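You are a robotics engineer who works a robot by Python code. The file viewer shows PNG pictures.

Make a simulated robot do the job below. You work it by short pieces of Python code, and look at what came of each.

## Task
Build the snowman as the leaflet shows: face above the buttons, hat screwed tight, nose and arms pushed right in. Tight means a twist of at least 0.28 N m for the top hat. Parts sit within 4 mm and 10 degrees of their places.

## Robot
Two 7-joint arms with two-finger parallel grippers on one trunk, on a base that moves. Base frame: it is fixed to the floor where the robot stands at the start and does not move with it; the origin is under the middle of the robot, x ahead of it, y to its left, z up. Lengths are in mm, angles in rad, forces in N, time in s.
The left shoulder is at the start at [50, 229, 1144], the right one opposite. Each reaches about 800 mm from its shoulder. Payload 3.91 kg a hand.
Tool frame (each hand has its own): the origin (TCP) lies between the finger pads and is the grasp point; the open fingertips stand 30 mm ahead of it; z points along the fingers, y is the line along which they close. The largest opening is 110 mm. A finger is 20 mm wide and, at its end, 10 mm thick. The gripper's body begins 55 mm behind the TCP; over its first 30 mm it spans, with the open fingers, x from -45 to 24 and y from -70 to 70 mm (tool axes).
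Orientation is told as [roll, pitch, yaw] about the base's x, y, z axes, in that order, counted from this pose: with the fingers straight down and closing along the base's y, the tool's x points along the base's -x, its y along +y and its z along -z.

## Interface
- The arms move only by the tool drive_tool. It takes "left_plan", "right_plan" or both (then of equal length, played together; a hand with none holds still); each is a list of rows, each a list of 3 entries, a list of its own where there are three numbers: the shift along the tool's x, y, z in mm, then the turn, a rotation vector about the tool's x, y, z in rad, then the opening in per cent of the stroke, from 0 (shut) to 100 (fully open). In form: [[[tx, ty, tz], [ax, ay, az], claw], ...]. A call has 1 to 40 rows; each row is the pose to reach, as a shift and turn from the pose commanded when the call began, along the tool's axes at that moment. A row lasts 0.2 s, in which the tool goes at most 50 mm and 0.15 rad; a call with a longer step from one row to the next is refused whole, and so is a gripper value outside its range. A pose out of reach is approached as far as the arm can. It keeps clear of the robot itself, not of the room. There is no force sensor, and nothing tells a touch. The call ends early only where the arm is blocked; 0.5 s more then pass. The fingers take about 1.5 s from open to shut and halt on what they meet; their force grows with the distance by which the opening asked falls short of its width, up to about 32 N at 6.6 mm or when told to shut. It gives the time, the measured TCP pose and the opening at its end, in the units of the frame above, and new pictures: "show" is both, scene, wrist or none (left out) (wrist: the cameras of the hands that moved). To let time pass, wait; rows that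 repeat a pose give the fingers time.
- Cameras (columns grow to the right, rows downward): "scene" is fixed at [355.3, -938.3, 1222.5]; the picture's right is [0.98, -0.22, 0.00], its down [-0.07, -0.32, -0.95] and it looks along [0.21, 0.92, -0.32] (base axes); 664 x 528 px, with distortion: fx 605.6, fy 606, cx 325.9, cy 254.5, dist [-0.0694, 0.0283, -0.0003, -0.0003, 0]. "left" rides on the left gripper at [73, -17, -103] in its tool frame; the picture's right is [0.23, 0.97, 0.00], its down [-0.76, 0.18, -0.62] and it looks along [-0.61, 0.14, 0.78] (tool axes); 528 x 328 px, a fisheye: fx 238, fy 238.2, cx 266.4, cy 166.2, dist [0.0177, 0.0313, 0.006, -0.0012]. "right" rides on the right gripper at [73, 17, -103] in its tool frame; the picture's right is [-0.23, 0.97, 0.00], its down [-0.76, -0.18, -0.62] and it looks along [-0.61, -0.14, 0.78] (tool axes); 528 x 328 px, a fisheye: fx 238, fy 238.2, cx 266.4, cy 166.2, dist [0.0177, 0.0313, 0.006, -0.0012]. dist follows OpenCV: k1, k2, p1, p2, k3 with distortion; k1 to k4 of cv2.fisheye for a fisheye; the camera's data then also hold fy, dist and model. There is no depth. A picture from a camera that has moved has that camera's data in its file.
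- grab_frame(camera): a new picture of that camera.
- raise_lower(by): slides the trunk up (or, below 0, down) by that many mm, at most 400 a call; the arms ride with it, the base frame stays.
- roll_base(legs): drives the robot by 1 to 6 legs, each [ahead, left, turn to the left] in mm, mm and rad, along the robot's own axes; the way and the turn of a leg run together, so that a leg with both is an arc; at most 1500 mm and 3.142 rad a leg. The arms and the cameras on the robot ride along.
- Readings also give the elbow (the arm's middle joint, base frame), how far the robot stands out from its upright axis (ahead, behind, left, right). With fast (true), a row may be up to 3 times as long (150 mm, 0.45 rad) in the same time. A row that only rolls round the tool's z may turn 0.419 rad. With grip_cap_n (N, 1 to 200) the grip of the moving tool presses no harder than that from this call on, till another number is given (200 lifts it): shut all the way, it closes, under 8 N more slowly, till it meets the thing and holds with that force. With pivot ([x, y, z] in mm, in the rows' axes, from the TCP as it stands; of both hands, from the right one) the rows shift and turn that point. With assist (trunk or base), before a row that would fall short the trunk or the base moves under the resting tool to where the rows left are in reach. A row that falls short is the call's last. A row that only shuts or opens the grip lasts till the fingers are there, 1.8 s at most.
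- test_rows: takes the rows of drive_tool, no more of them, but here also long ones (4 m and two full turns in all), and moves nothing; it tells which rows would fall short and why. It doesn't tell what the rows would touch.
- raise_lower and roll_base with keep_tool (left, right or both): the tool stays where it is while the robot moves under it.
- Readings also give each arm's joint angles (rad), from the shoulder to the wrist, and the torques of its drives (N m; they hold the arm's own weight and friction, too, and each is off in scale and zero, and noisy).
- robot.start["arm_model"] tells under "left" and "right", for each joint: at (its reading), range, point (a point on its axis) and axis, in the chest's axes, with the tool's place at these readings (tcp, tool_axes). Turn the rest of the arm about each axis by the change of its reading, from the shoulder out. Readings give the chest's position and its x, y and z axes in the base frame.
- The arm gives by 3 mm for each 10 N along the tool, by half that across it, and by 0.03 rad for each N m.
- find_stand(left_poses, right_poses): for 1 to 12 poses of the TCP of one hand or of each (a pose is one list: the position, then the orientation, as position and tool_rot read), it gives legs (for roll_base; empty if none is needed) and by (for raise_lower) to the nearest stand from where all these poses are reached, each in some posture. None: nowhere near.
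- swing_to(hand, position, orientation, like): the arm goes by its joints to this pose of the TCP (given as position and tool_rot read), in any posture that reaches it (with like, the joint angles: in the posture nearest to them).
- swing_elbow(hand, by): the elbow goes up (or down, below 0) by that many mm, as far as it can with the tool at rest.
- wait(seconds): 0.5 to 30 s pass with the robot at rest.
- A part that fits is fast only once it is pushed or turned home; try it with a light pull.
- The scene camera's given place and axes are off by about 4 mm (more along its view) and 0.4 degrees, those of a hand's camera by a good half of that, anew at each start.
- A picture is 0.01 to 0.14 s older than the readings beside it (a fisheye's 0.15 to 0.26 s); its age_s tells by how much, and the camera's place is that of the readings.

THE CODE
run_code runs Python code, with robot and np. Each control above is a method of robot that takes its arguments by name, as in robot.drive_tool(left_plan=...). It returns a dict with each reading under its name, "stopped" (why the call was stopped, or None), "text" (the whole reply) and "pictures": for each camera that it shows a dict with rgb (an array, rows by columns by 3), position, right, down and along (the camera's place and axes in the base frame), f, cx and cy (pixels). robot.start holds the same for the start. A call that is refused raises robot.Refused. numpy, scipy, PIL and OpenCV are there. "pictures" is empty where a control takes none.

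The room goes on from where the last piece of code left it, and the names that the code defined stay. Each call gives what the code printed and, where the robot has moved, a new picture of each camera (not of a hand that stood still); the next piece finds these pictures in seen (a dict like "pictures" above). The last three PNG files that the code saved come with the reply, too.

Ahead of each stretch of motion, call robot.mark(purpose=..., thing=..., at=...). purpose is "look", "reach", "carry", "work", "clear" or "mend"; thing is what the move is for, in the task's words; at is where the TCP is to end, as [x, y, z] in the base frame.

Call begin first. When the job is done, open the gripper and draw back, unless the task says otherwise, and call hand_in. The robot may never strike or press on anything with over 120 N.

Request:
begin()

```text
The code runs in /workdir/runs/start0.
t: 0.0
left_position: [447.9, -15.2, 1140.1]
left_tool_rot: [-0.001, 0.0, 0.0]
left_finger_gap: 110.2
left_joint angles: [2.128, 0.141, -1.74, 1.34, -1.018, 1.623, -1.976]
left_joint torques: [14.1, 1.83, 5.27, -3.63, 0.0, -0.04, -0.13]
left_elbow: [316.4, 252.5, 1304.7]
right_position: [291.7, -381.9, 1082.6]
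right_tool_rot: [-0.001, 0.0, 0.001]
right_finger_gap: 110.2
right_joint angles: [0.775, 1.602, -0.302, 2.196, -1.26, 1.936, -2.475]
right_joint torques: [4.5, 7.25, 4.92, -1.79, 0.02, 0.08, 0.01]
right_elbow: [59.5, -537.5, 1163.1]
trunk travel left (down, up): [-364.0, 139.0]
robot x, y, heading: [-2.7, -1.8, 0.004]
stands out: [493.0, 295.0, 316.0, 602.0]
chest position: [0.1, 0.8, 1144.5]
chest axes: [[1.0, 0.0, 0.0], [0.0, 1.0, 0.0], [0.0, 0.0, 1.0]]
at 0 s; pictures: scene, right, left
```

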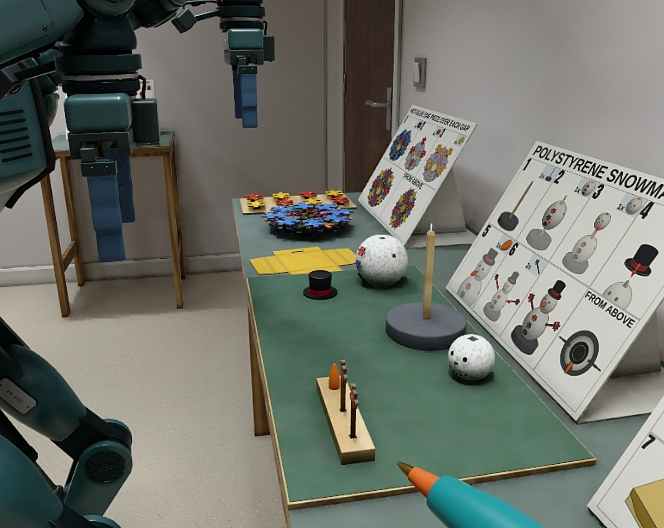

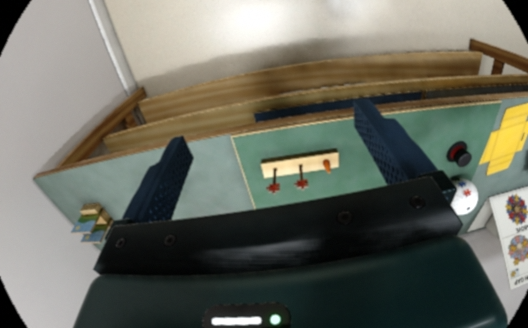

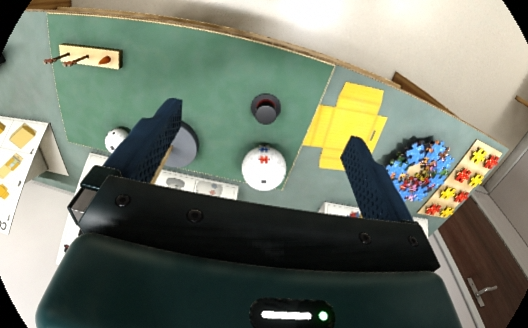

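```python
import numpy as np, cv2
from PIL import Image
print(robot.start.keys())
for k,v in robot.start['pictures'].items():
    print(k,{a:b for a,b in v.items() if a!='rgb'})
print(robot.start['arm_model'])
P0=robot.start['pictures']
def crop(img,x0,y0,x1,y1,s,name):
    im=Image.fromarray(img[y0:y1,x0:x1]).resize(((x1-x0)*s,(y1-y0)*s),Image.BICUBIC); im.save(name)
crop(P0['scene']['rgb'],435,135,664,430,4,'a.png')
crop(P0['scene']['rgb'],290,210,510,480,4,'b.png')
```

```text
dict_keys(['stopped', 'text', 't', 'left_position', 'left_tool_rot', 'left_finger_gap', 'left_joint angles', 'left_joint torques', 'left_elbow', 'right_position', 'right_tool_rot', 'right_finger_gap', 'right_joint angles', 'right_joint torques', 'right_elbow', 'trunk travel left (down, up)', 'robot x, y, heading', 'stands out', 'chest position', 'chest axes', 'pictures', 'arm_model'])
scene {'position': array([ 355.3, -938.3, 1222.5]), 'right': array([ 0.9753, -0.2209,  0.    ]), 'down': array([-0.0718, -0.3169, -0.9457]), 'along': array([ 0.2089,  0.9224, -0.3249]), 'f': 605.6, 'cx': 325.9, 'cy': 254.5, 'fy': 606.0, 'dist': array([-0.0694,  0.0283, -0.0003, -0.0003,  0.    ]), 'model': 'radial', 'age_s': 0.08}
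right {'position': array([ 218.8, -364. , 1185. ]), 'right': array([0.226 , 0.9741, 0.001 ]), 'down': array([ 0.7612, -0.1772,  0.6238]), 'along': array([ 0.6079, -0.1402, -0.7816]), 'f': 238.0, 'cx': 266.4, 'cy': 166.2, 'fy': 238.2, 'dist': array([ 0.0177,  0.0313,  0.006 , -0.0012]), 'model': 'fisheye', 'age_s': 0.202}
left {'position': array([ 375.5,  -30.8, 1244.4]), 'right': array([-0.228 ,  0.9736,  0.0013]), 'down': array([0.7608, 0.1773, 0.6244]), 'along': array([ 0.6076,  0.1434, -0.7812]), 'f': 238.0, 'cx': 266.4, 'cy': 166.2, 'fy': 238.2, 'dist': array([ 0.0177,  0.0313,  0.006 , -0.0012]), 'model': 'fisheye', 'age_s': 0.239}
{'left': {'at': [2.12703, 0.1412, -1.74009, 1.33971, -1.01753, 1.62228, -1.97554], 'range': [[-1.15192, 2.96706], [-0.40143, 2.56563], [-2.56563, 2.56563], [0.03491, 2.51327], [-2.86234, 2.86234], [-2.00713, 2.00713], [-3.00197, 3.00197]], 'point': [[50.0, 164.6, 0.0], [50.0, 229.0, 0.0], [128.2, 242.1, 48.6], [314.8, 253.1, 160.6], [368.0, 172.2, 176.1], [448.3, -15.0, 186.6], [448.3, -15.0, 131.6]], 'axis': [[0.0, -1.0, 0.0], [-0.5279, 0.0, 0.8493], [-0.8408, -0.1407, -0.5227], [0.5003, 0.1667, -0.8497], [-0.3938, 0.9178, -0.0517], [0.919, 0.3943, -0.0001], [0.0, 0.0002, 1.0]], 'slides': [False, False, False, False, False, False, False], 'tcp': [448.4, -15.1, -3.4], 'tool_axes': [[-1.0, -0.0006, 0.0], [-0.0006, 1.0, -0.0002], [0.0, -0.0002, -1.0]]}, 'right': {'at': [0.77475, 1.60274, -0.30159, 2.1958, -1.26048, 1.93505, -2.47558], 'range': [[-1.15192, 2.96706], [-0.40143, 2.56563], [-2.56563, 2.56563], [0.03491, 2.51327], [-2.86234, 2.86234], [-2.00713, 2.00713], [-3.00197, 3.00197]], 'point': [[50.0, -164.6, 0.0], [50.0, -229.0, 0.0], [47.9, -322.0, 2.1], [60.9, -539.0, 16.2], [141.5, -499.9, 56.1], [291.4, -382.2, 128.8], [291.4, -382.2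, 73.8]], 'axis': [[0.0, -1.0, 0.0], [-0.7145, 0.0, -0.6996], [-0.0223, -0.9995, 0.0228], [-0.4554, 0.0304, 0.8898], [0.7348, 0.5772, 0.3564], [-0.6177, 0.7864, 0.0], [0.0, 0.0001, -1.0]], 'slides': [False, False, False, False, False, False, False], 'tcp': [291.4, -382.2, -61.2], 'tool_axes': [[-1.0, 0.0001, 0.0], [0.0001, 1.0, 0.0001], [0.0, 0.0001, -1.0]]}}
at 0 s; pictures: a.png, b.png
```

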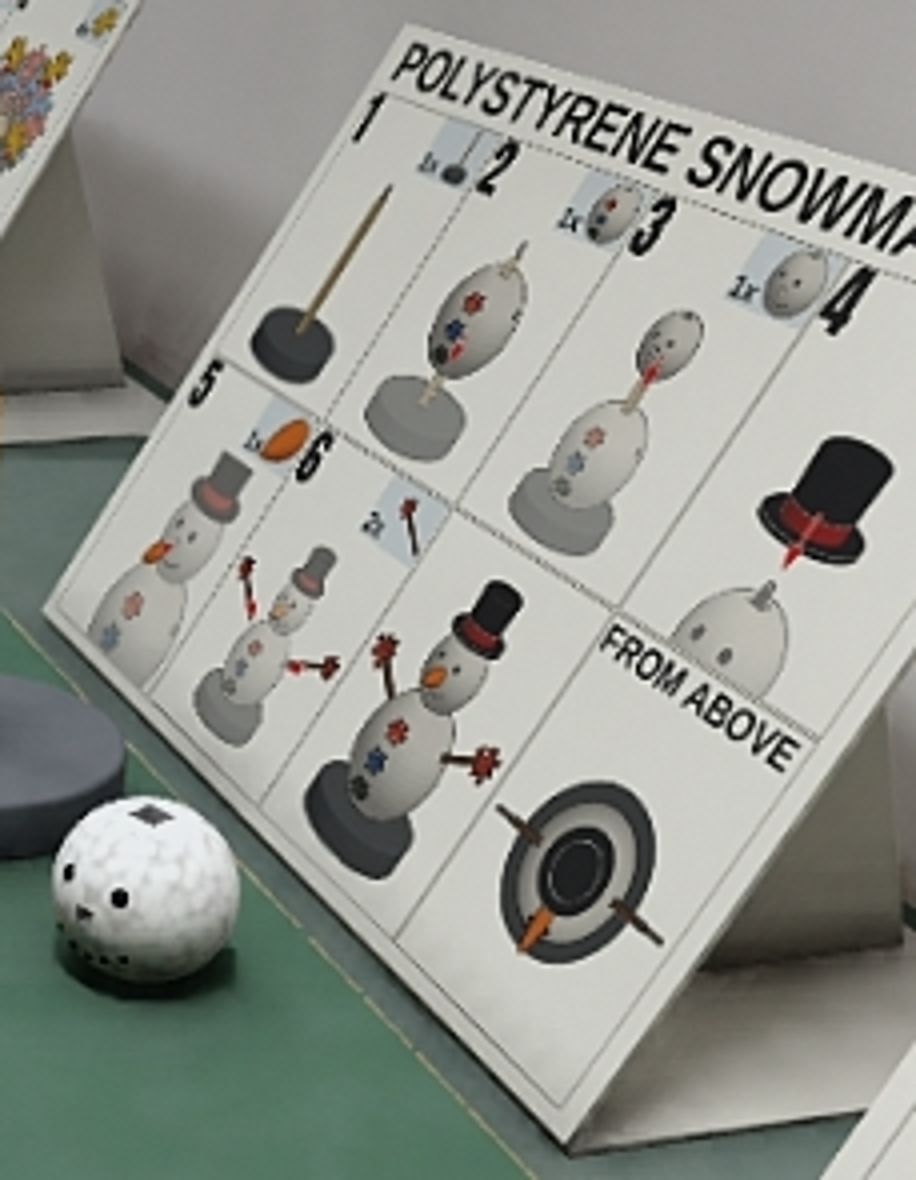

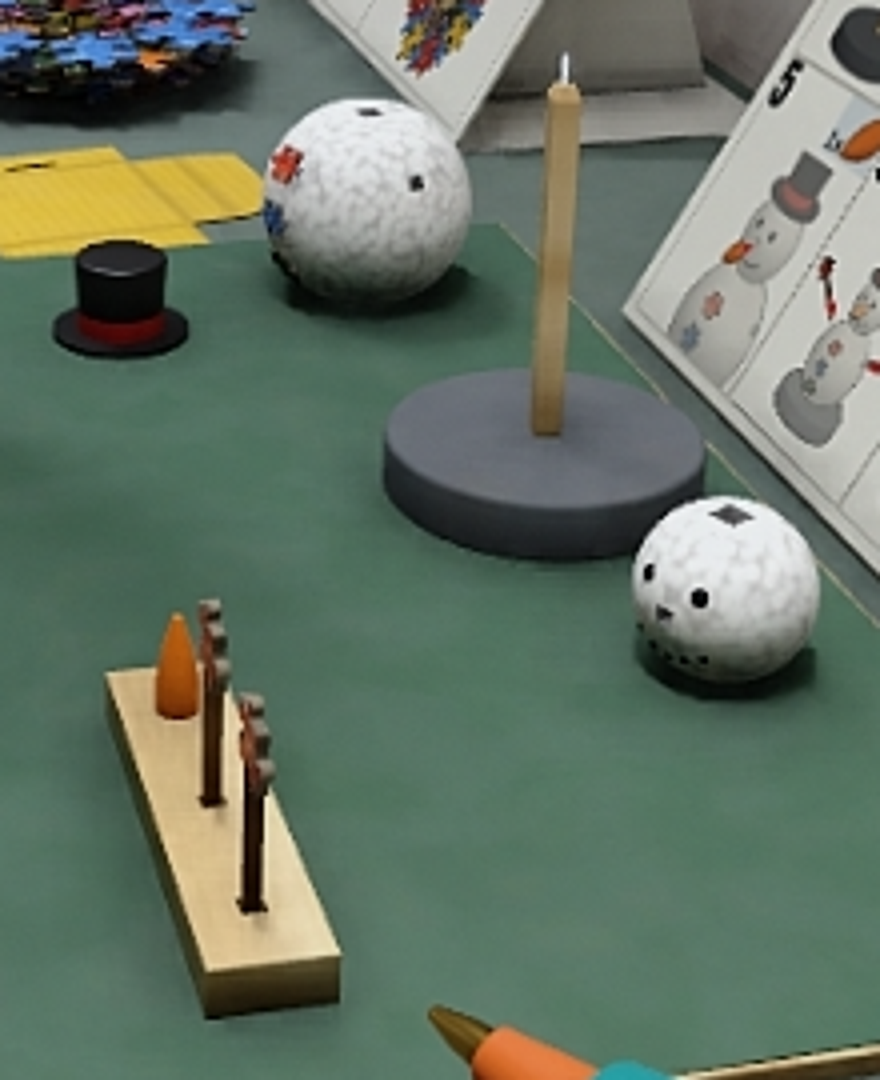

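```python
from scipy.spatial.transform import Rotation as Rot
from scipy.optimize import least_squares
np.set_printoptions(precision=3,suppress=True,linewidth=150)
def Kof(c): return np.array([[c['f'],0,c['cx']],[0,c['fy'],c['cy']],[0,0,1.]])
def Rc(c):
    M=np.array([c['right'],c['down'],c['along']]).T
    U,_,Vt=np.linalg.svd(M); return U@Vt
def ray(c,uv):
    p=np.array(uv,float).reshape(-1,1,2)
    if c['model']=='fisheye':
        x=(p[:,0,0]-c['cx'])/c['f']; y=(p[:,0,1]-c['cy'])/c['fy']
        td=np.hypot(x,y); th=td.copy(); k=c['dist']
        for _ in range(20):
            f=th*(1+k[0]*th**2+k[1]*th**4+k[2]*th**6+k[3]*th**8)-td
            df=1+3*k[0]*th**2+5*k[1]*th**4+7*k[2]*th**6+9*k[3]*th**8
            th-=f/df
        s=np.sin(th)/np.maximum(td,1e-9)
        d=np.stack([x*s,y*s,np.cos(th)],1)
    else:
        q=cv2.undistortPoints(p,Kof(c),np.array(c['dist']))[:,0]
        d=np.c_[q,np.ones(len(q))]; d/=np.linalg.norm(d,axis=1)[:,None]
    d=d@Rc(c).T
    return d[0] if np.ndim(uv)==1 else d
def proj(c,P):
    Q=(np.array(P,float).reshape(-1,3)-c['position'])@Rc(c)
    k=c['dist']
    if c['model']=='fisheye':
        r=np.hypot(Q[:,0],Q[:,1]); th=np.arctan2(r,Q[:,2])
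        td=th*(1+k[0]*th**2+k[1]*th**4+k[2]*th**6+k[3]*th**8)
        s=td/np.maximum(r,1e-9); x=Q[:,0]*s; y=Q[:,1]*s
    else:
        a=Q[:,0]/Q[:,2]; b=Q[:,1]/Q[:,2]; r2=a*a+b*b
        g=1+k[0]*r2+k[1]*r2**2+k[4]*r2**3
        x=a*g+2*k[2]*a*b+k[3]*(r2+2*a*a); y=b*g+k[2]*(r2+2*b*b)+2*k[3]*a*b
    o=np.stack([x*c['f']+c['cx'],y*c['fy']+c['cy']],1)
    return o[0] if np.ndim(P)==1 else o
def onz(c,uv,z):
    d=ray(c,uv); 
    if d.ndim==1: return c['position']+d*(z-c['position'][2])/d[2]
    return c['position']+d*((z-c['position'][2])/d[:,2])[:,None]
def tri(obs):
    A=np.zeros((3,3)); b=np.zeros(3)
    for c,uv in obs:
        d=ray(c,uv); M=np.eye(3)-np.outer(d,d); A+=M; b+=M@c['position']
    X=np.linalg.solve(A,b)
    return X,[np.round(proj(c,X)-np.array(uv),1) for c,uv in obs]
from PIL import ImageDraw
def zoom(c,x0,y0,x1,y1,s,name,pts=None,lines=None,grid=10,gain=1.0,gamma=1.0):
    img=c['rgb'] if isinstance(c,dict) else c
    x0=int(max(0,x0));y0=int(max(0,y0));x1=int(min(img.shape[1],x1));y1=int(min(img.shape[0],y1))
    a=img[y0:y1,x0:x1].astype(float)/255
    a=(np.clip(a*gain,0,1)**gamma*255).astype(np.uint8)
    im=Image.fromarray(a).resize(((x1-x0)*s,(y1-y0)*s),Image.BICUBIC)
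    d=ImageDraw.Draw(im)
    T=lambda u,v:((u-x0+.5)*s,(v-y0+.5)*s)
    if grid:
        for u in range((x0//grid+1)*grid,x1,grid):
            X=T(u,0)[0]; d.line([X,0,X,8],fill=(255,255,0)); d.text((X+2,8),str(u),fill=(255,255,0))
        for v in range((y0//grid+1)*grid,y1,grid):
            Y=T(0,v)[1]; d.line([0,Y,8,Y],fill=(255,255,0)); d.text((10,Y-5),str(v),fill=(255,255,0))
    if pts is not None:
        for u,v in np.array(pts).reshape(-1,2):
            X,Y=T(u,v); d.ellipse([X-1.5,Y-1.5,X+1.5,Y+1.5],fill=(255,0,255))
    if lines is not None:
        for L in lines:
            d.line([T(u,v) for u,v in L],fill=(0,255,255))
    if name: im.save(name)
    return im
zoom(P0['left'],30,20,330,220,4,'a.png',grid=20)
zoom(P0['right'],220,90,520,240,4,'b.png',grid=20)
```

```text
at 0 s; pictures: a.png, b.png
```

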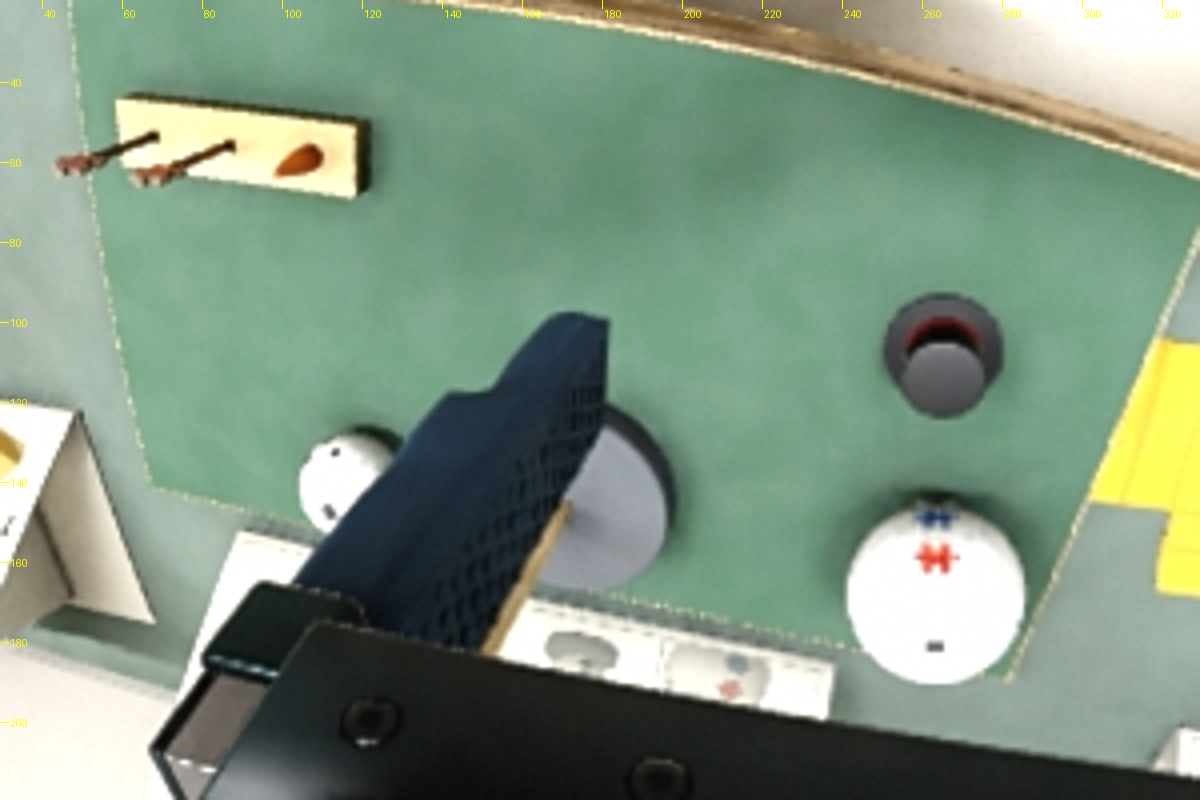

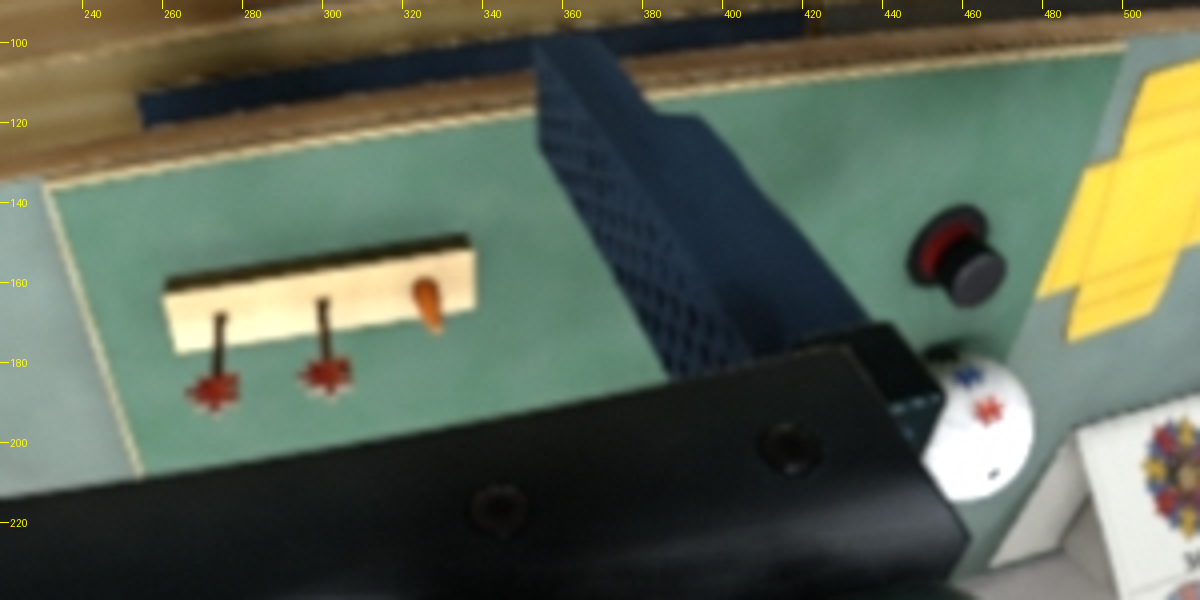

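```python
S0=P0['scene'];L0=P0['left'];R0=P0['right']
zoom(S0,295,215,445,310,8,'a.png')
zoom(S0,375,290,505,390,9,'b.png')
zoom(S0,305,350,395,470,9,'c.png')
```

```text
at 0 s; pictures: a.png, b.png, c.png
```

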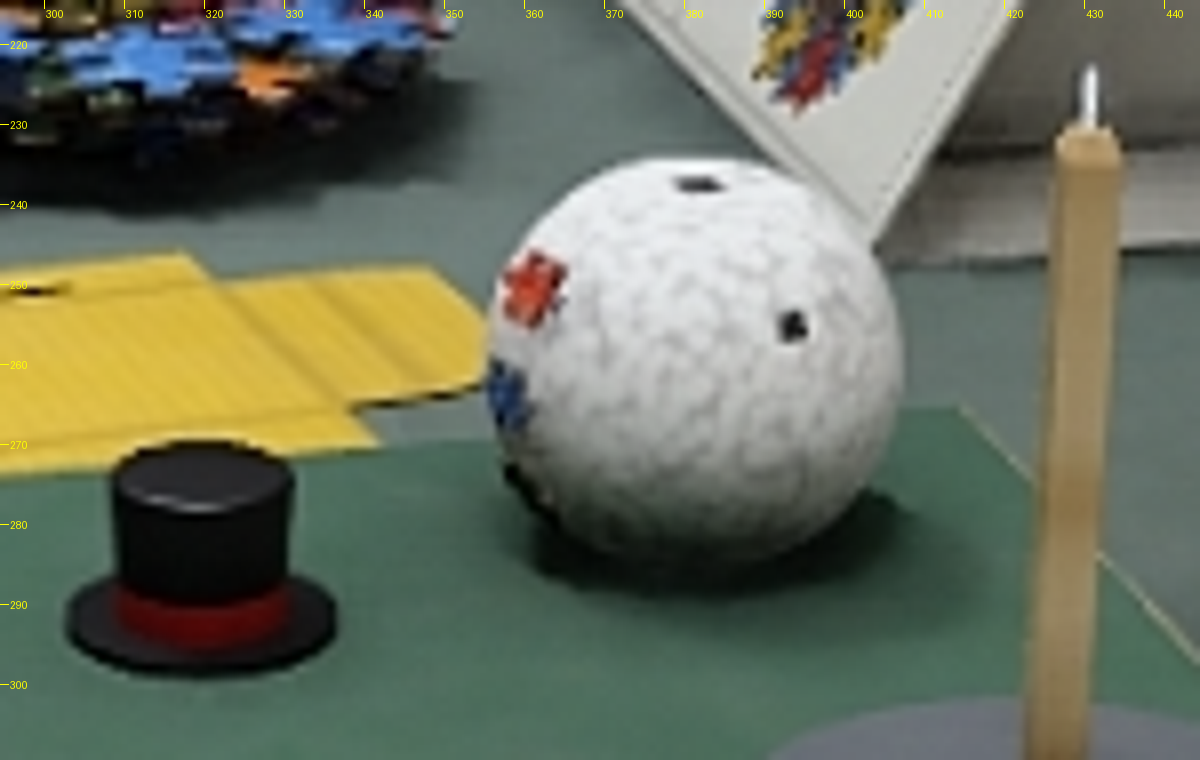

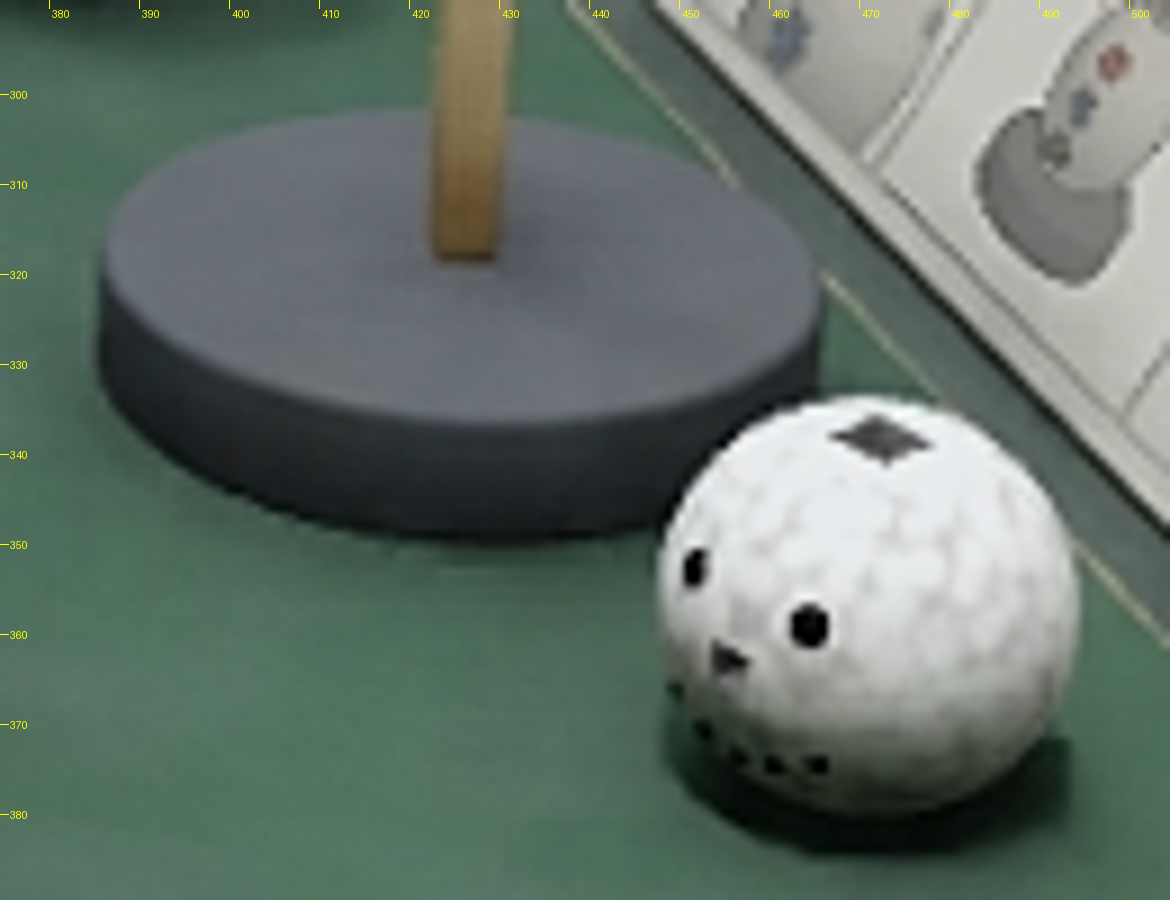

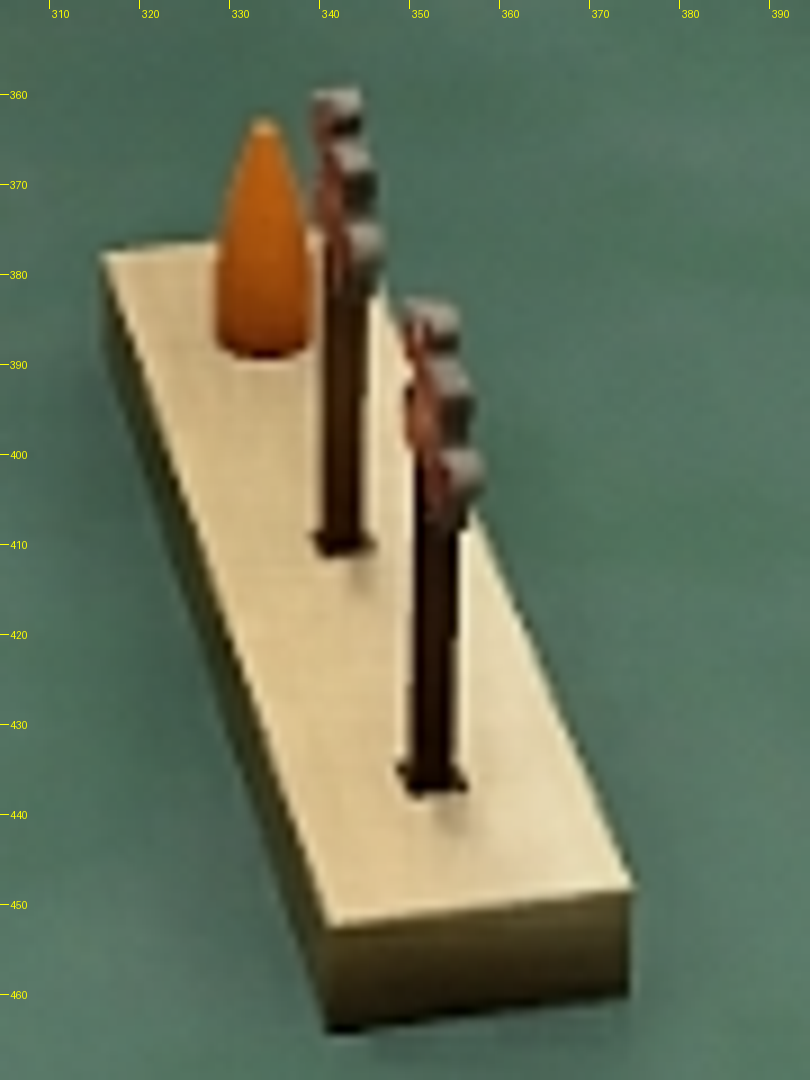

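```python
def zl(X,Y): return (30+X/4-.5,20+Y/4-.5)
def zr(X,Y): return (220+X/4-.5,90+Y/4-.5)
def za(X,Y): return (295+X/8-.5,215+Y/8-.5)
def zb(X,Y): return (375+X/9-.5,290+Y/9-.5)
def zc(X,Y): return (305+X/9-.5,350+Y/9-.5)
feat={
'hat top':[(S0,za(203,476)),(L0,zl(944,379)),(R0,zr(976,280))],
'body hole':[(S0,za(699,184)),(L0,zl(935,646)),(R0,zr(993,474))],
'body ctr':[(S0,za(697,364)),(L0,zl(936,591))],
'red btn':[(S0,za(534,290)),(L0,zl(936,558)),(R0,zr(988,410))],
'blue btn':[(S0,za(508,395)),(L0,zl(934,516)),(R0,zr(968,375))],
'head hole':[(S0,zb(881,438)),(L0,zl(329,512))],
'head eyeL':[(S0,zb(694,568)),(L0,zl(336,453))],
'nose tip':[(S0,zc(264,122)),(L0,zl(276,173)),(R0,zr(438,330))],
'arm1 base':[(S0,zc(343,543)),(L0,zl(230,146)),(R0,zr(322,302))],
'arm2 base':[(S0,zc(432,779)),(L0,zl(154,136)),(R0,zr(221,317))],
'rack c1':[(S0,zc(328,926)),(L0,zl(116,99)),(R0,zr(163,295))],
'rack c2':[(S0,zc(634,887)),(R0,zr(177,353))],
'rack c3':[(S0,zc(101,254)),(L0,zl(357,124)),(R0,zr(473,249))],
'rack c4':[(L0,zl(355,197)),(R0,zr(476,307))],
'mat c1':[(S0,(288.5,503)),(R0,zr(45,188))],
'mat c2':[(S0,(595,459)),(L0,zl(153,487))],
'mat c3':[(S0,za(958,405)),(L0,zl(1008,681))],
'mat c4':[(S0,(246,277)),(R0,zr(1125,47))],
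'stick base':[(S0,zb(463,250)),(L0,zl(565,508))],
}
for k,v in feat.items(): print(k,*tri(v))
```

```text
hat top [561.639  10.161 851.151] [array([1.2, 1.4]), array([-0.8, -1.2]), array([1.9, 0.6])]
body hole [677.617  32.853 901.955] [array([0.6, 1.3]), array([-0.7, -0.7]), array([1.4, 0.6])]
body ctr [677.535  34.262 861.647] [array([-0.1,  0.1]), array([-0. ,  0.1])]
red btn [638.293  24.66  883.262] [array([0.9, 1.1]), array([-0.5, -1.1]), array([1.4, 0.7])]
blue btn [631.266  22.009 859.912] [array([0.4, 1.4]), array([-0.4, -0.8]), array([1.3, 0.9])]
head hole [ 692.962 -299.844  869.24 ] [array([-0.,  0.]), array([-0.,  0.])]
head eyeL [ 665.459 -300.207  852.136] [array([ 0.1, -0.1]), array([ 0. , -0.1])]
nose tip [ 508.634 -311.969  861.895] [array([1.4, 0.8]), array([-1. , -0.5]), array([ 1.3, -0.4])]
arm1 base [ 507.256 -362.421  829.281] [array([1.6, 0.5]), array([-0.7, -0.8]), array([ 1. , -0.2])]
arm2 base [ 505.229 -412.05   828.93 ] [array([1.4, 0.3]), array([-0.6, -0.6]), array([ 0.7, -0.3])]
rack c1 [ 486.589 -435.955  828.36 ] [array([1.5, 0.5]), array([-0.7, -0.7]), array([ 0.9, -0.2])]
rack c2 [ 520.664 -439.196  831.327] [array([ 0.3, -0.3]), array([-0.1, -0.2])]
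rack c3 [ 491.713 -286.798  829.393] [array([1.5, 0.9]), array([-1. , -0.7]), array([ 1.4, -0.4])]
rack c4 [ 530.298 -288.949  826.542] [array([ 0., -0.]), array([-0. ,  0.1])]
mat c1 [ 423.747 -478.754  813.536] [array([ 0.9, -0.7]), array([-0.3, -0.5])]
mat c2 [ 750.572 -487.977  811.232] [array([-0.4,  0.3]), array([-0. ,  0.2])]
mat c3 [766.973 100.009 822.153] [array([ 0.3, -0.3]), array([ 0.1, -0.3])]
mat c4 [440.089  96.119 825.686] [array([-0.2,  0.3]), array([0.1, 0.3])]
stick base [ 683.203 -168.424  840.648] [array([ 0.1, -0.1]), array([ 0. , -0.1])]
at 0 s; pictures: none, as the robot has not moved
```

```python
zoom(R0,0,0,528,200,3,'a.png',grid=20,gamma=0.7)
zoom(S0,0,0,300,270,4,'b.png',grid=20,gamma=0.6)
zoom(S0,0,260,320,528,4,'c.png',grid=20,gamma=0.7)
for uv in [(300,62),(300,85),(300,100),(300,118),(300,125),(300,40)]:
    d=ray(R0,uv); print(uv,d,[ (x,np.round((R0['position']+d*(x-R0['position'][0])/d[0])[2])) for x in (410,430,460)], onz(R0,uv,0))
```

```text
(300, 62) [ 0.256  0.081 -0.963] [(410, np.float64(466.0)), (430, np.float64(391.0)), (460, np.float64(278.0))] [ 533.953 -264.631    0.   ]
(300, 85) [ 0.345  0.062 -0.936] [(410, np.float64(667.0)), (430, np.float64(612.0)), (460, np.float64(531.0))] [ 655.851 -285.414    0.   ]
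(300, 100) [ 0.402  0.05  -0.914] [(410, np.float64(750.0)), (430, np.float64(705.0)), (460, np.float64(637.0))] [ 740.254 -299.274    0.   ]
(300, 118) [ 0.469  0.035 -0.883] [(410, np.float64(825.0)), (430, np.float64(787.0)), (460, np.float64(731.0))] [ 848.131 -316.393    0.   ]
(300, 125) [ 0.494  0.03  -0.869] [(410, np.float64(849.0)), (430, np.float64(813.0)), (460, np.float64(761.0))] [ 892.411 -323.237    0.   ]
(300, 40) [ 0.17   0.098 -0.981] [(410, np.float64(80.0)), (430, np.float64(-36.0)), (460, np.float64(-209.0))] [ 423.815 -245.054    0.   ]
at 0 s; pictures: a.png, b.png, c.png
```

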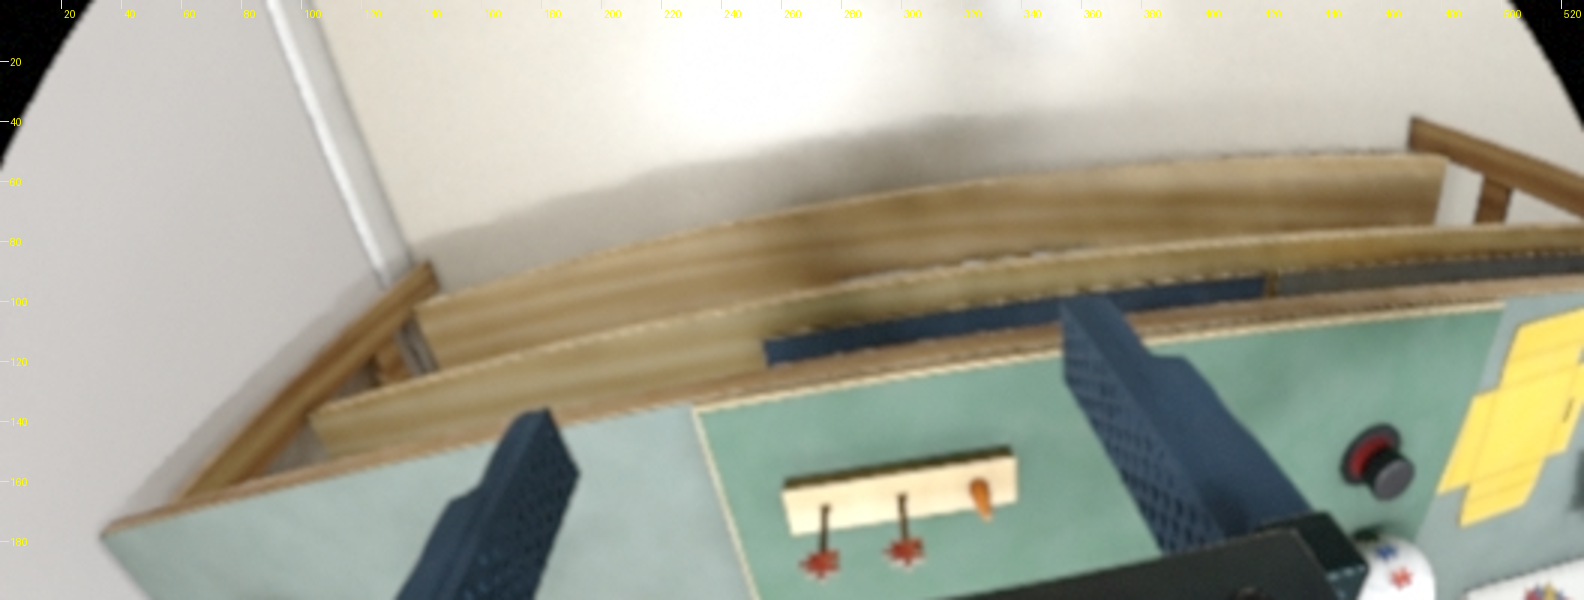

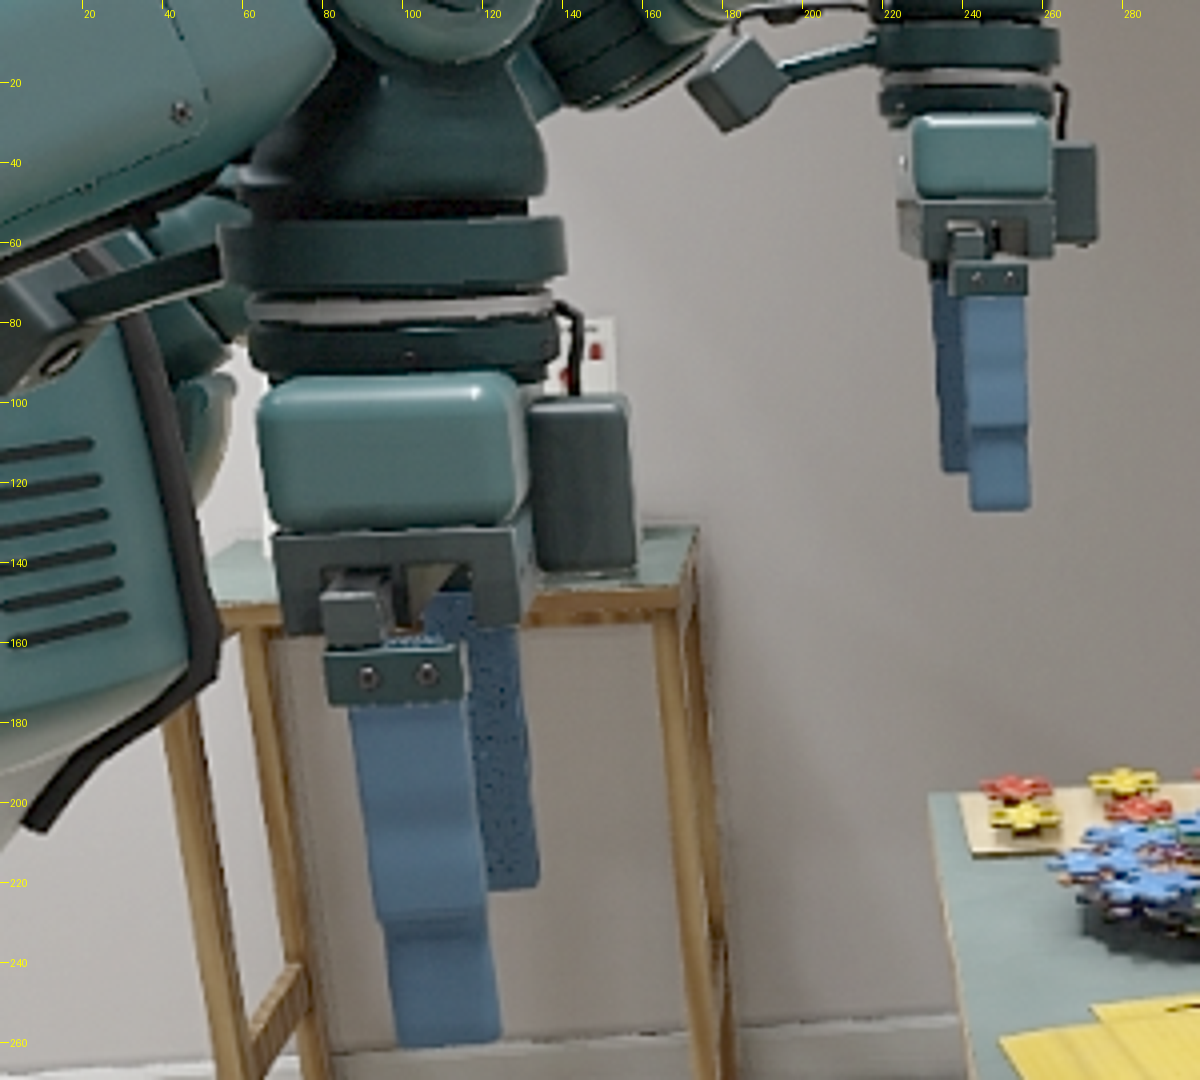

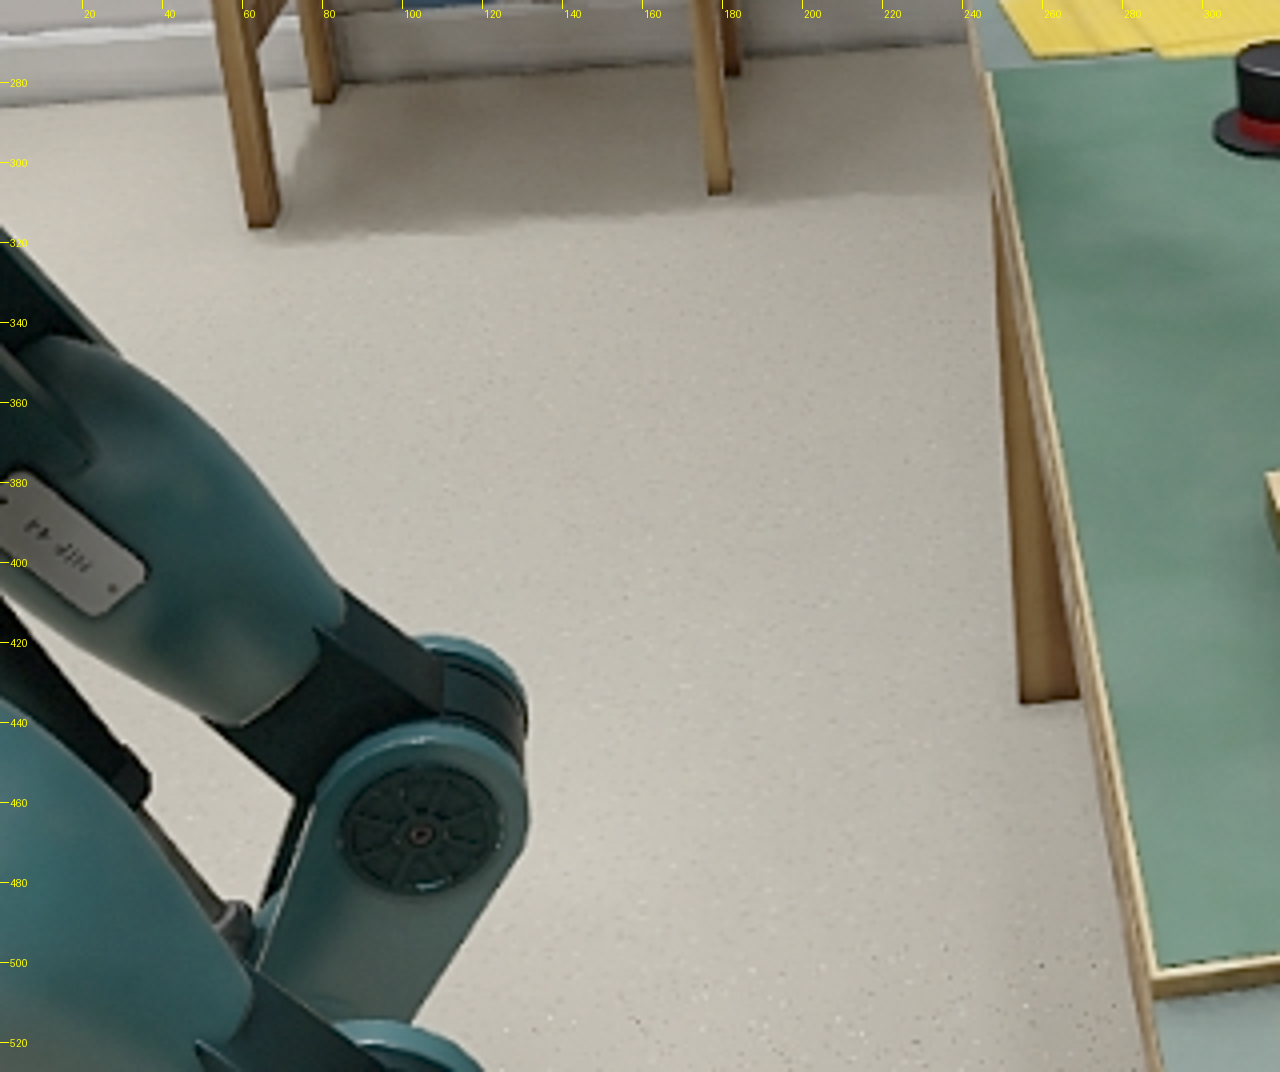

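```python
ims=[robot.grab_frame(camera='scene') for _ in range(8)]
print(ims[0].keys())
def getpic(r,cam): return r['pictures'][cam]
A=np.mean([getpic(r,'scene')['rgb'].astype(float) for r in ims],0)
print(np.std([getpic(r,'scene')['rgb'].astype(float) for r in ims],0).mean())
SA=dict(S0); SA['rgb']=A.round().astype(np.uint8)
zoom(SA,410,215,450,270,20,'a.png',grid=5)
for v in (240,250,280,290,300,312):
    print(v,np.round(A[v,420:438,0]).astype(int))
zoom(SA,560,180,664,330,8,'b.png')
zoom(SA,480,270,640,390,8,'c.png')
```

```text
dict_keys(['stopped', 'text', 'taken', 'pictures'])
0.6893369459799901
240 [109 111 113 114 114 114 128 122 144 145 145 145 145 143 141 152 147 144]
250 [ 94  94  94  93  95  99 118 134 151 149 149 150 151 150 118  91  92  92]
280 [ 73  74  74  82  98 114 136 138 139 140 140 138 118 106 101  99  99  99]
290 [ 70  71  74  92 117 143 149 149 148 149 149 139  93  84  80  79  78  76]
300 [ 78  80  91 110 122 132 132 134 136 135 130 101  82  79  77  75  76  75]
312 [ 99 103 102  89  98 100  97 100 100  96  91  94  92  92  94  96  95  96]
at 0 s; pictures: a.png, b.png, c.png
```

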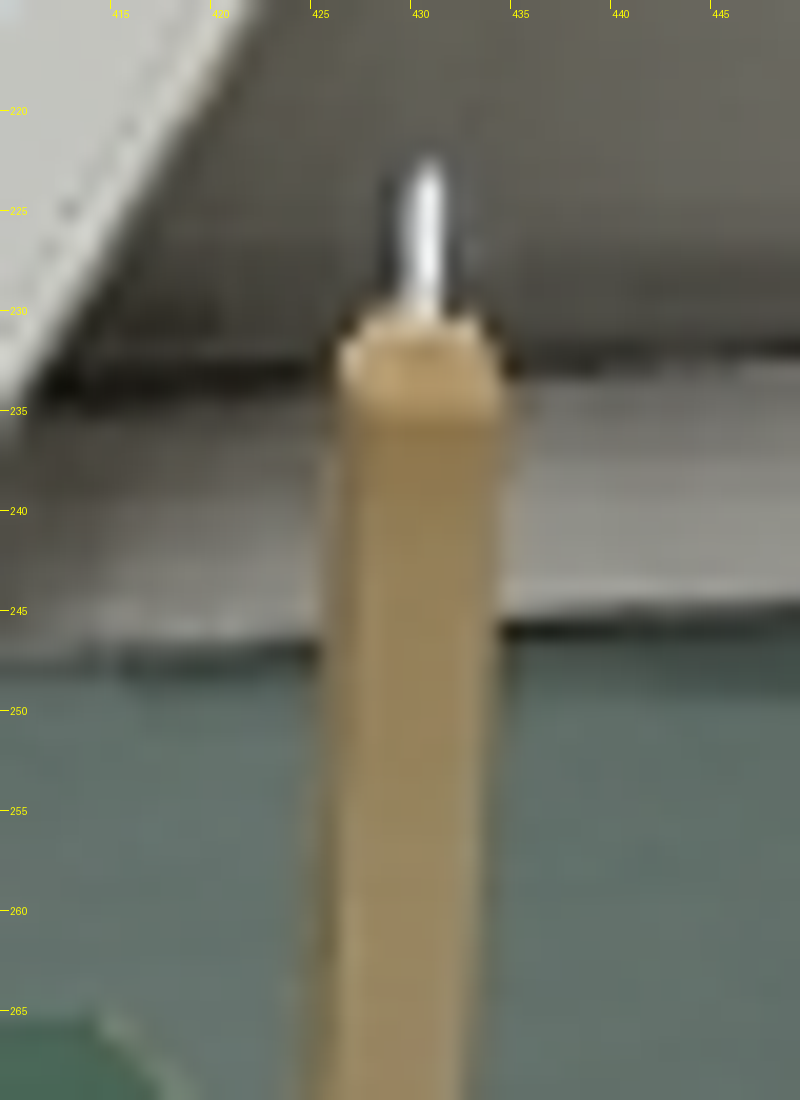

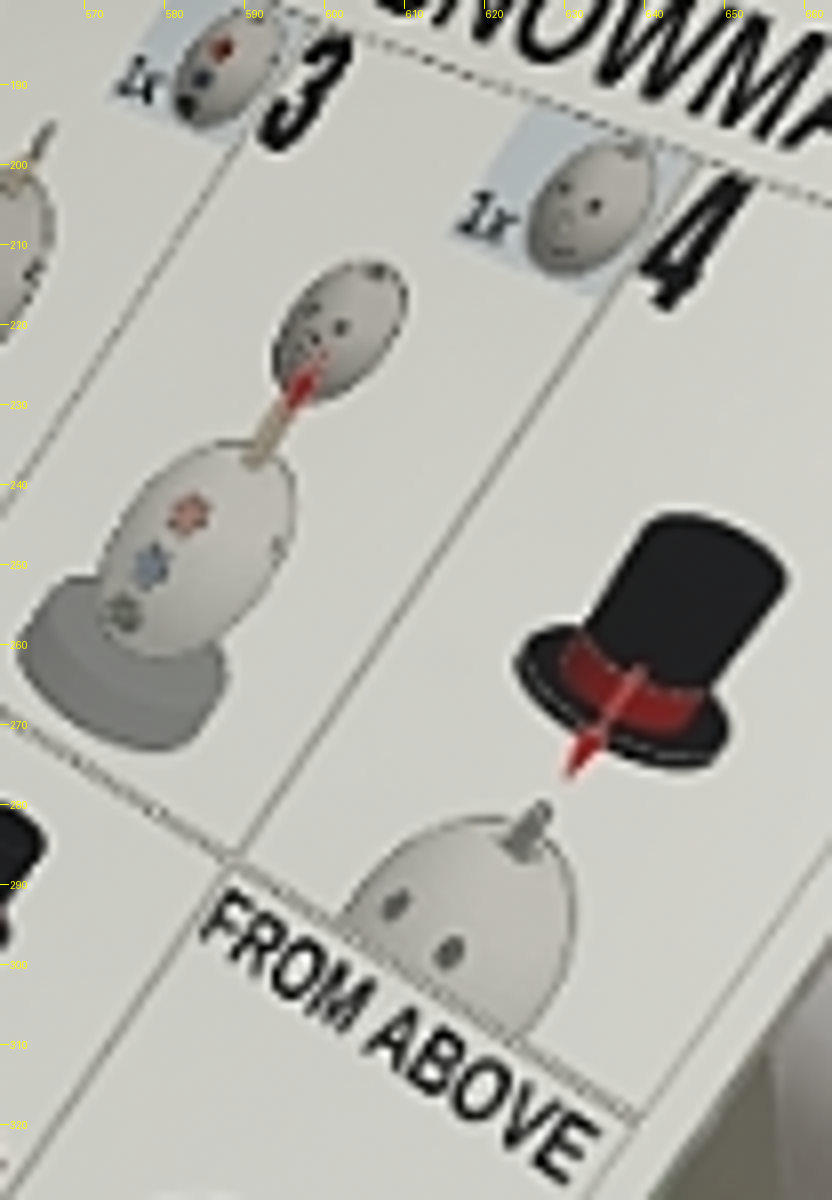

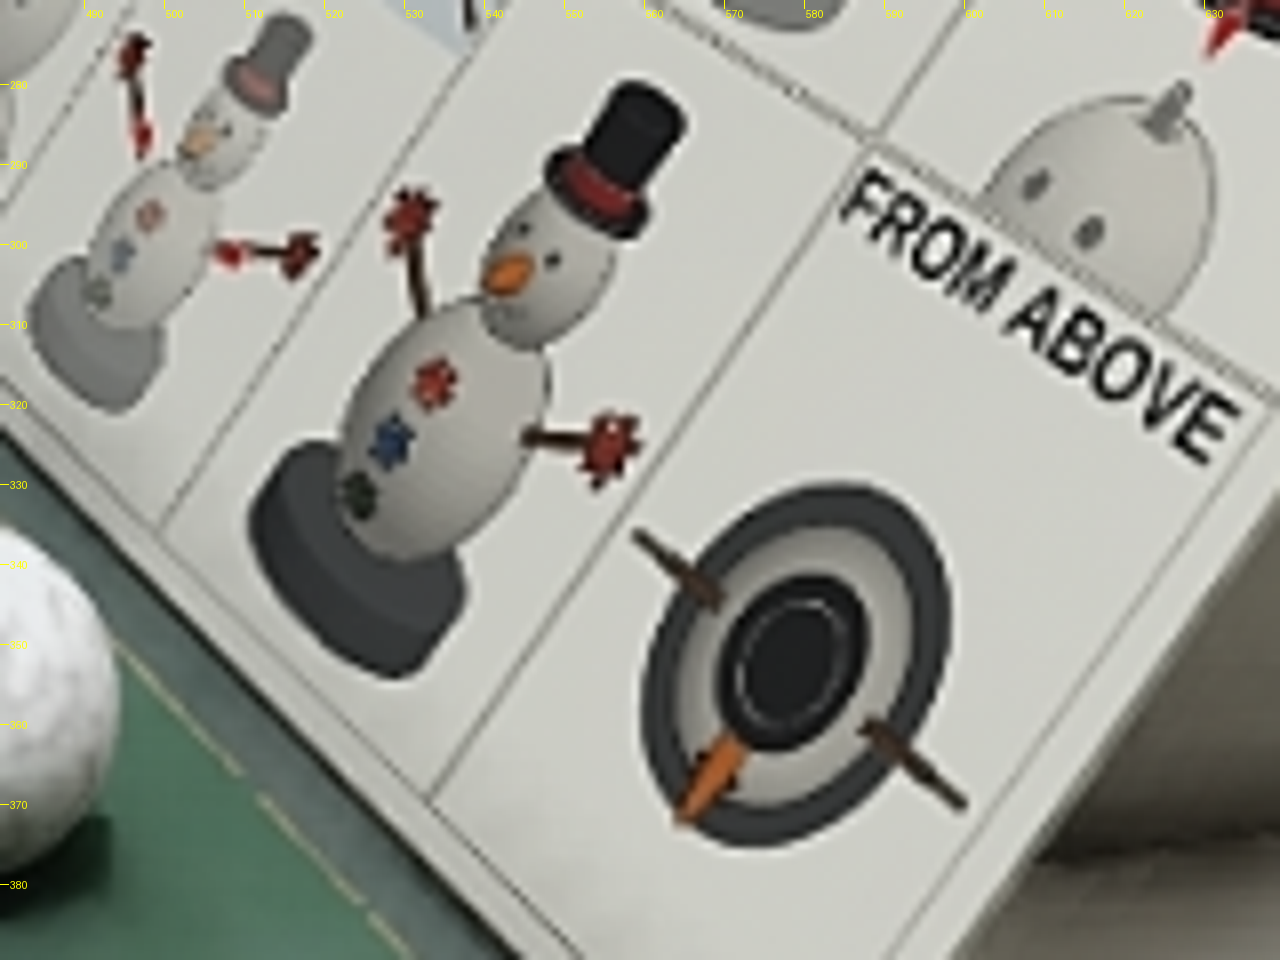

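```python
AM=robot.start['arm_model']
RD=np.diag([-1.,1,-1])
def R_rpy(r): return Rot.from_euler('xyz',r).as_matrix()@RD
def rpy_R(R): return Rot.from_matrix(R@RD).as_euler('xyz')
def rv(v): return Rot.from_rotvec(v).as_matrix()
def Rz(a): return rv([0,0,np.radians(a)])
def Ry(a): return rv([0,np.radians(a),0])
def Rx(a): return rv([np.radians(a),0,0])
def TR(head,tilt,roll=0):
    "heading of fingers (deg), tilt from straight down, roll about tool z"
    return Rz(head)@Ry(-tilt)@RD@Rz(roll)
def fk(h,q,full=False):
    m=AM[h]; R=np.eye(3); t=np.zeros(3); pts=[]; axs=[]
    for i in range(7):
        a=np.array(m['axis'][i]); a=a/np.linalg.norm(a); p=np.array(m['point'][i])
        pts.append(R@p+t); axs.append(R@a)
        Ri=rv(a*(q[i]-m['at'][i])); t=t+R@(p-Ri@p); R=R@Ri
    P=R@np.array(m['tcp'])+t; Q=R@np.array(m['tool_axes']).T
    return (P,Q,np.array(pts),np.array(axs)) if full else (P,Q)
def ik(h,P,R,q0,chest,w=0.05,it=100):
    m=AM[h]; lo,hi=np.array(m['range']).T; q=np.array(q0,float); P=np.array(P)-chest
    for _ in range(it):
        p,Q,pts,axs=fk(h,q,True)
        e=np.r_[(P-p)/300,Rot.from_matrix(R@Q.T).as_rotvec()]
        J=np.vstack([np.cross(axs,p-pts).T/300,axs.T])
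        Jp=J.T@np.linalg.inv(J@J.T+1e-4*np.eye(6))
        u=(q-(lo+hi)/2)/((hi-lo)/2)
        dq=Jp@e+(np.eye(7)-Jp@J)@(-w*u**3)
        dq*=min(1,0.3/np.abs(dq).max()); q=np.clip(q+dq,lo+.02,hi-.02)
    p,Q,pts,_=fk(h,q,True)
    return q,np.linalg.norm(P-p),np.linalg.norm(Rot.from_matrix(R@Q.T).as_rotvec()),pts[3]+chest
def sph_hit(c,uv,C,r):
    d=ray(c,uv); o=c['position']-C; b=o@d; disc=b*b-(o@o-r*r)
    return c['position']+d*(-b-np.sqrt(max(disc,0)))
def azel(v): return np.degrees([np.arctan2(v[1],v[0]),np.arctan2(v[2],np.hypot(v[0],v[1]))])
# rough sizes
Cb=np.array([677.5,34.3,861.6]); rb=np.linalg.norm(Cb-S0['position'])*np.sin(np.arccos(ray(S0,za(487,364))@ray(S0,za(907,364)))/2); print('rb',rb)
for n,uv in dict(top=za(699,184),red=za(534,290),blue=za(508,395),arm=za(792,326)).items(): print(n,azel(sph_hit(S0,uv,Cb,rb)-Cb))
d=ray(S0,zb(869,604)); Ch=S0['position']+d*(-300-S0['position'][1])/d[1]; rh=np.linalg.norm(Ch-S0['position'])*np.sin(np.arccos(ray(S0,zb(657,604))@ray(S0,zb(1081,604)))/2); print(Ch,rh)
for n,uv in dict(top=zb(881,438),eL=zb(694,568),eR=zb(809,627),nose=zb(729,662),t1=zb(831,436),t2=zb(886,466),t3=zb(932,441),t4=zb(876,414)).items(): 
    X=sph_hit(S0,uv,Ch,rh)-Ch; print(n,azel(X),X)
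for uv in [(430.7,222.5),(430.5,231),(430.3,234.5),zb(465,252)]:
    d=ray(S0,uv); print(S0['position']+d*(-168.4-S0['position'][1])/d[1])
```

```text
rb 46.74113563395685
top [-111.646   76.89 ]
red [-169.947   29.354]
blue [-169.586   -0.668]
arm [-78.873  28.248]
[ 693.446 -300.     842.61 ] 30.017724611803008
top [-122.509   78.862] [-3.116 -4.89  29.452]
eL [-178.494   18.936] [-28.383  -0.746   9.741]
eR [-133.977   18.802] [-19.731 -20.449   9.675]
nose [-155.962    1.305] [-27.407 -12.224   0.683]
t1 [-172.705   72.419] [-8.993 -1.151 28.616]
t2 [-114.959   68.072] [ -4.73  -10.163  27.846]
t3 [-59.068  75.084] [ 3.972 -6.628 29.006]
t4 [127.049  86.901] [-0.978  1.295 29.974]
[ 681.678 -168.4    987.577]
[ 682.115 -168.4    975.007]
[ 682.118 -168.4    969.809]
[ 683.39  -168.4    840.082]
at 0 s; pictures: none, as the robot has not moved
```

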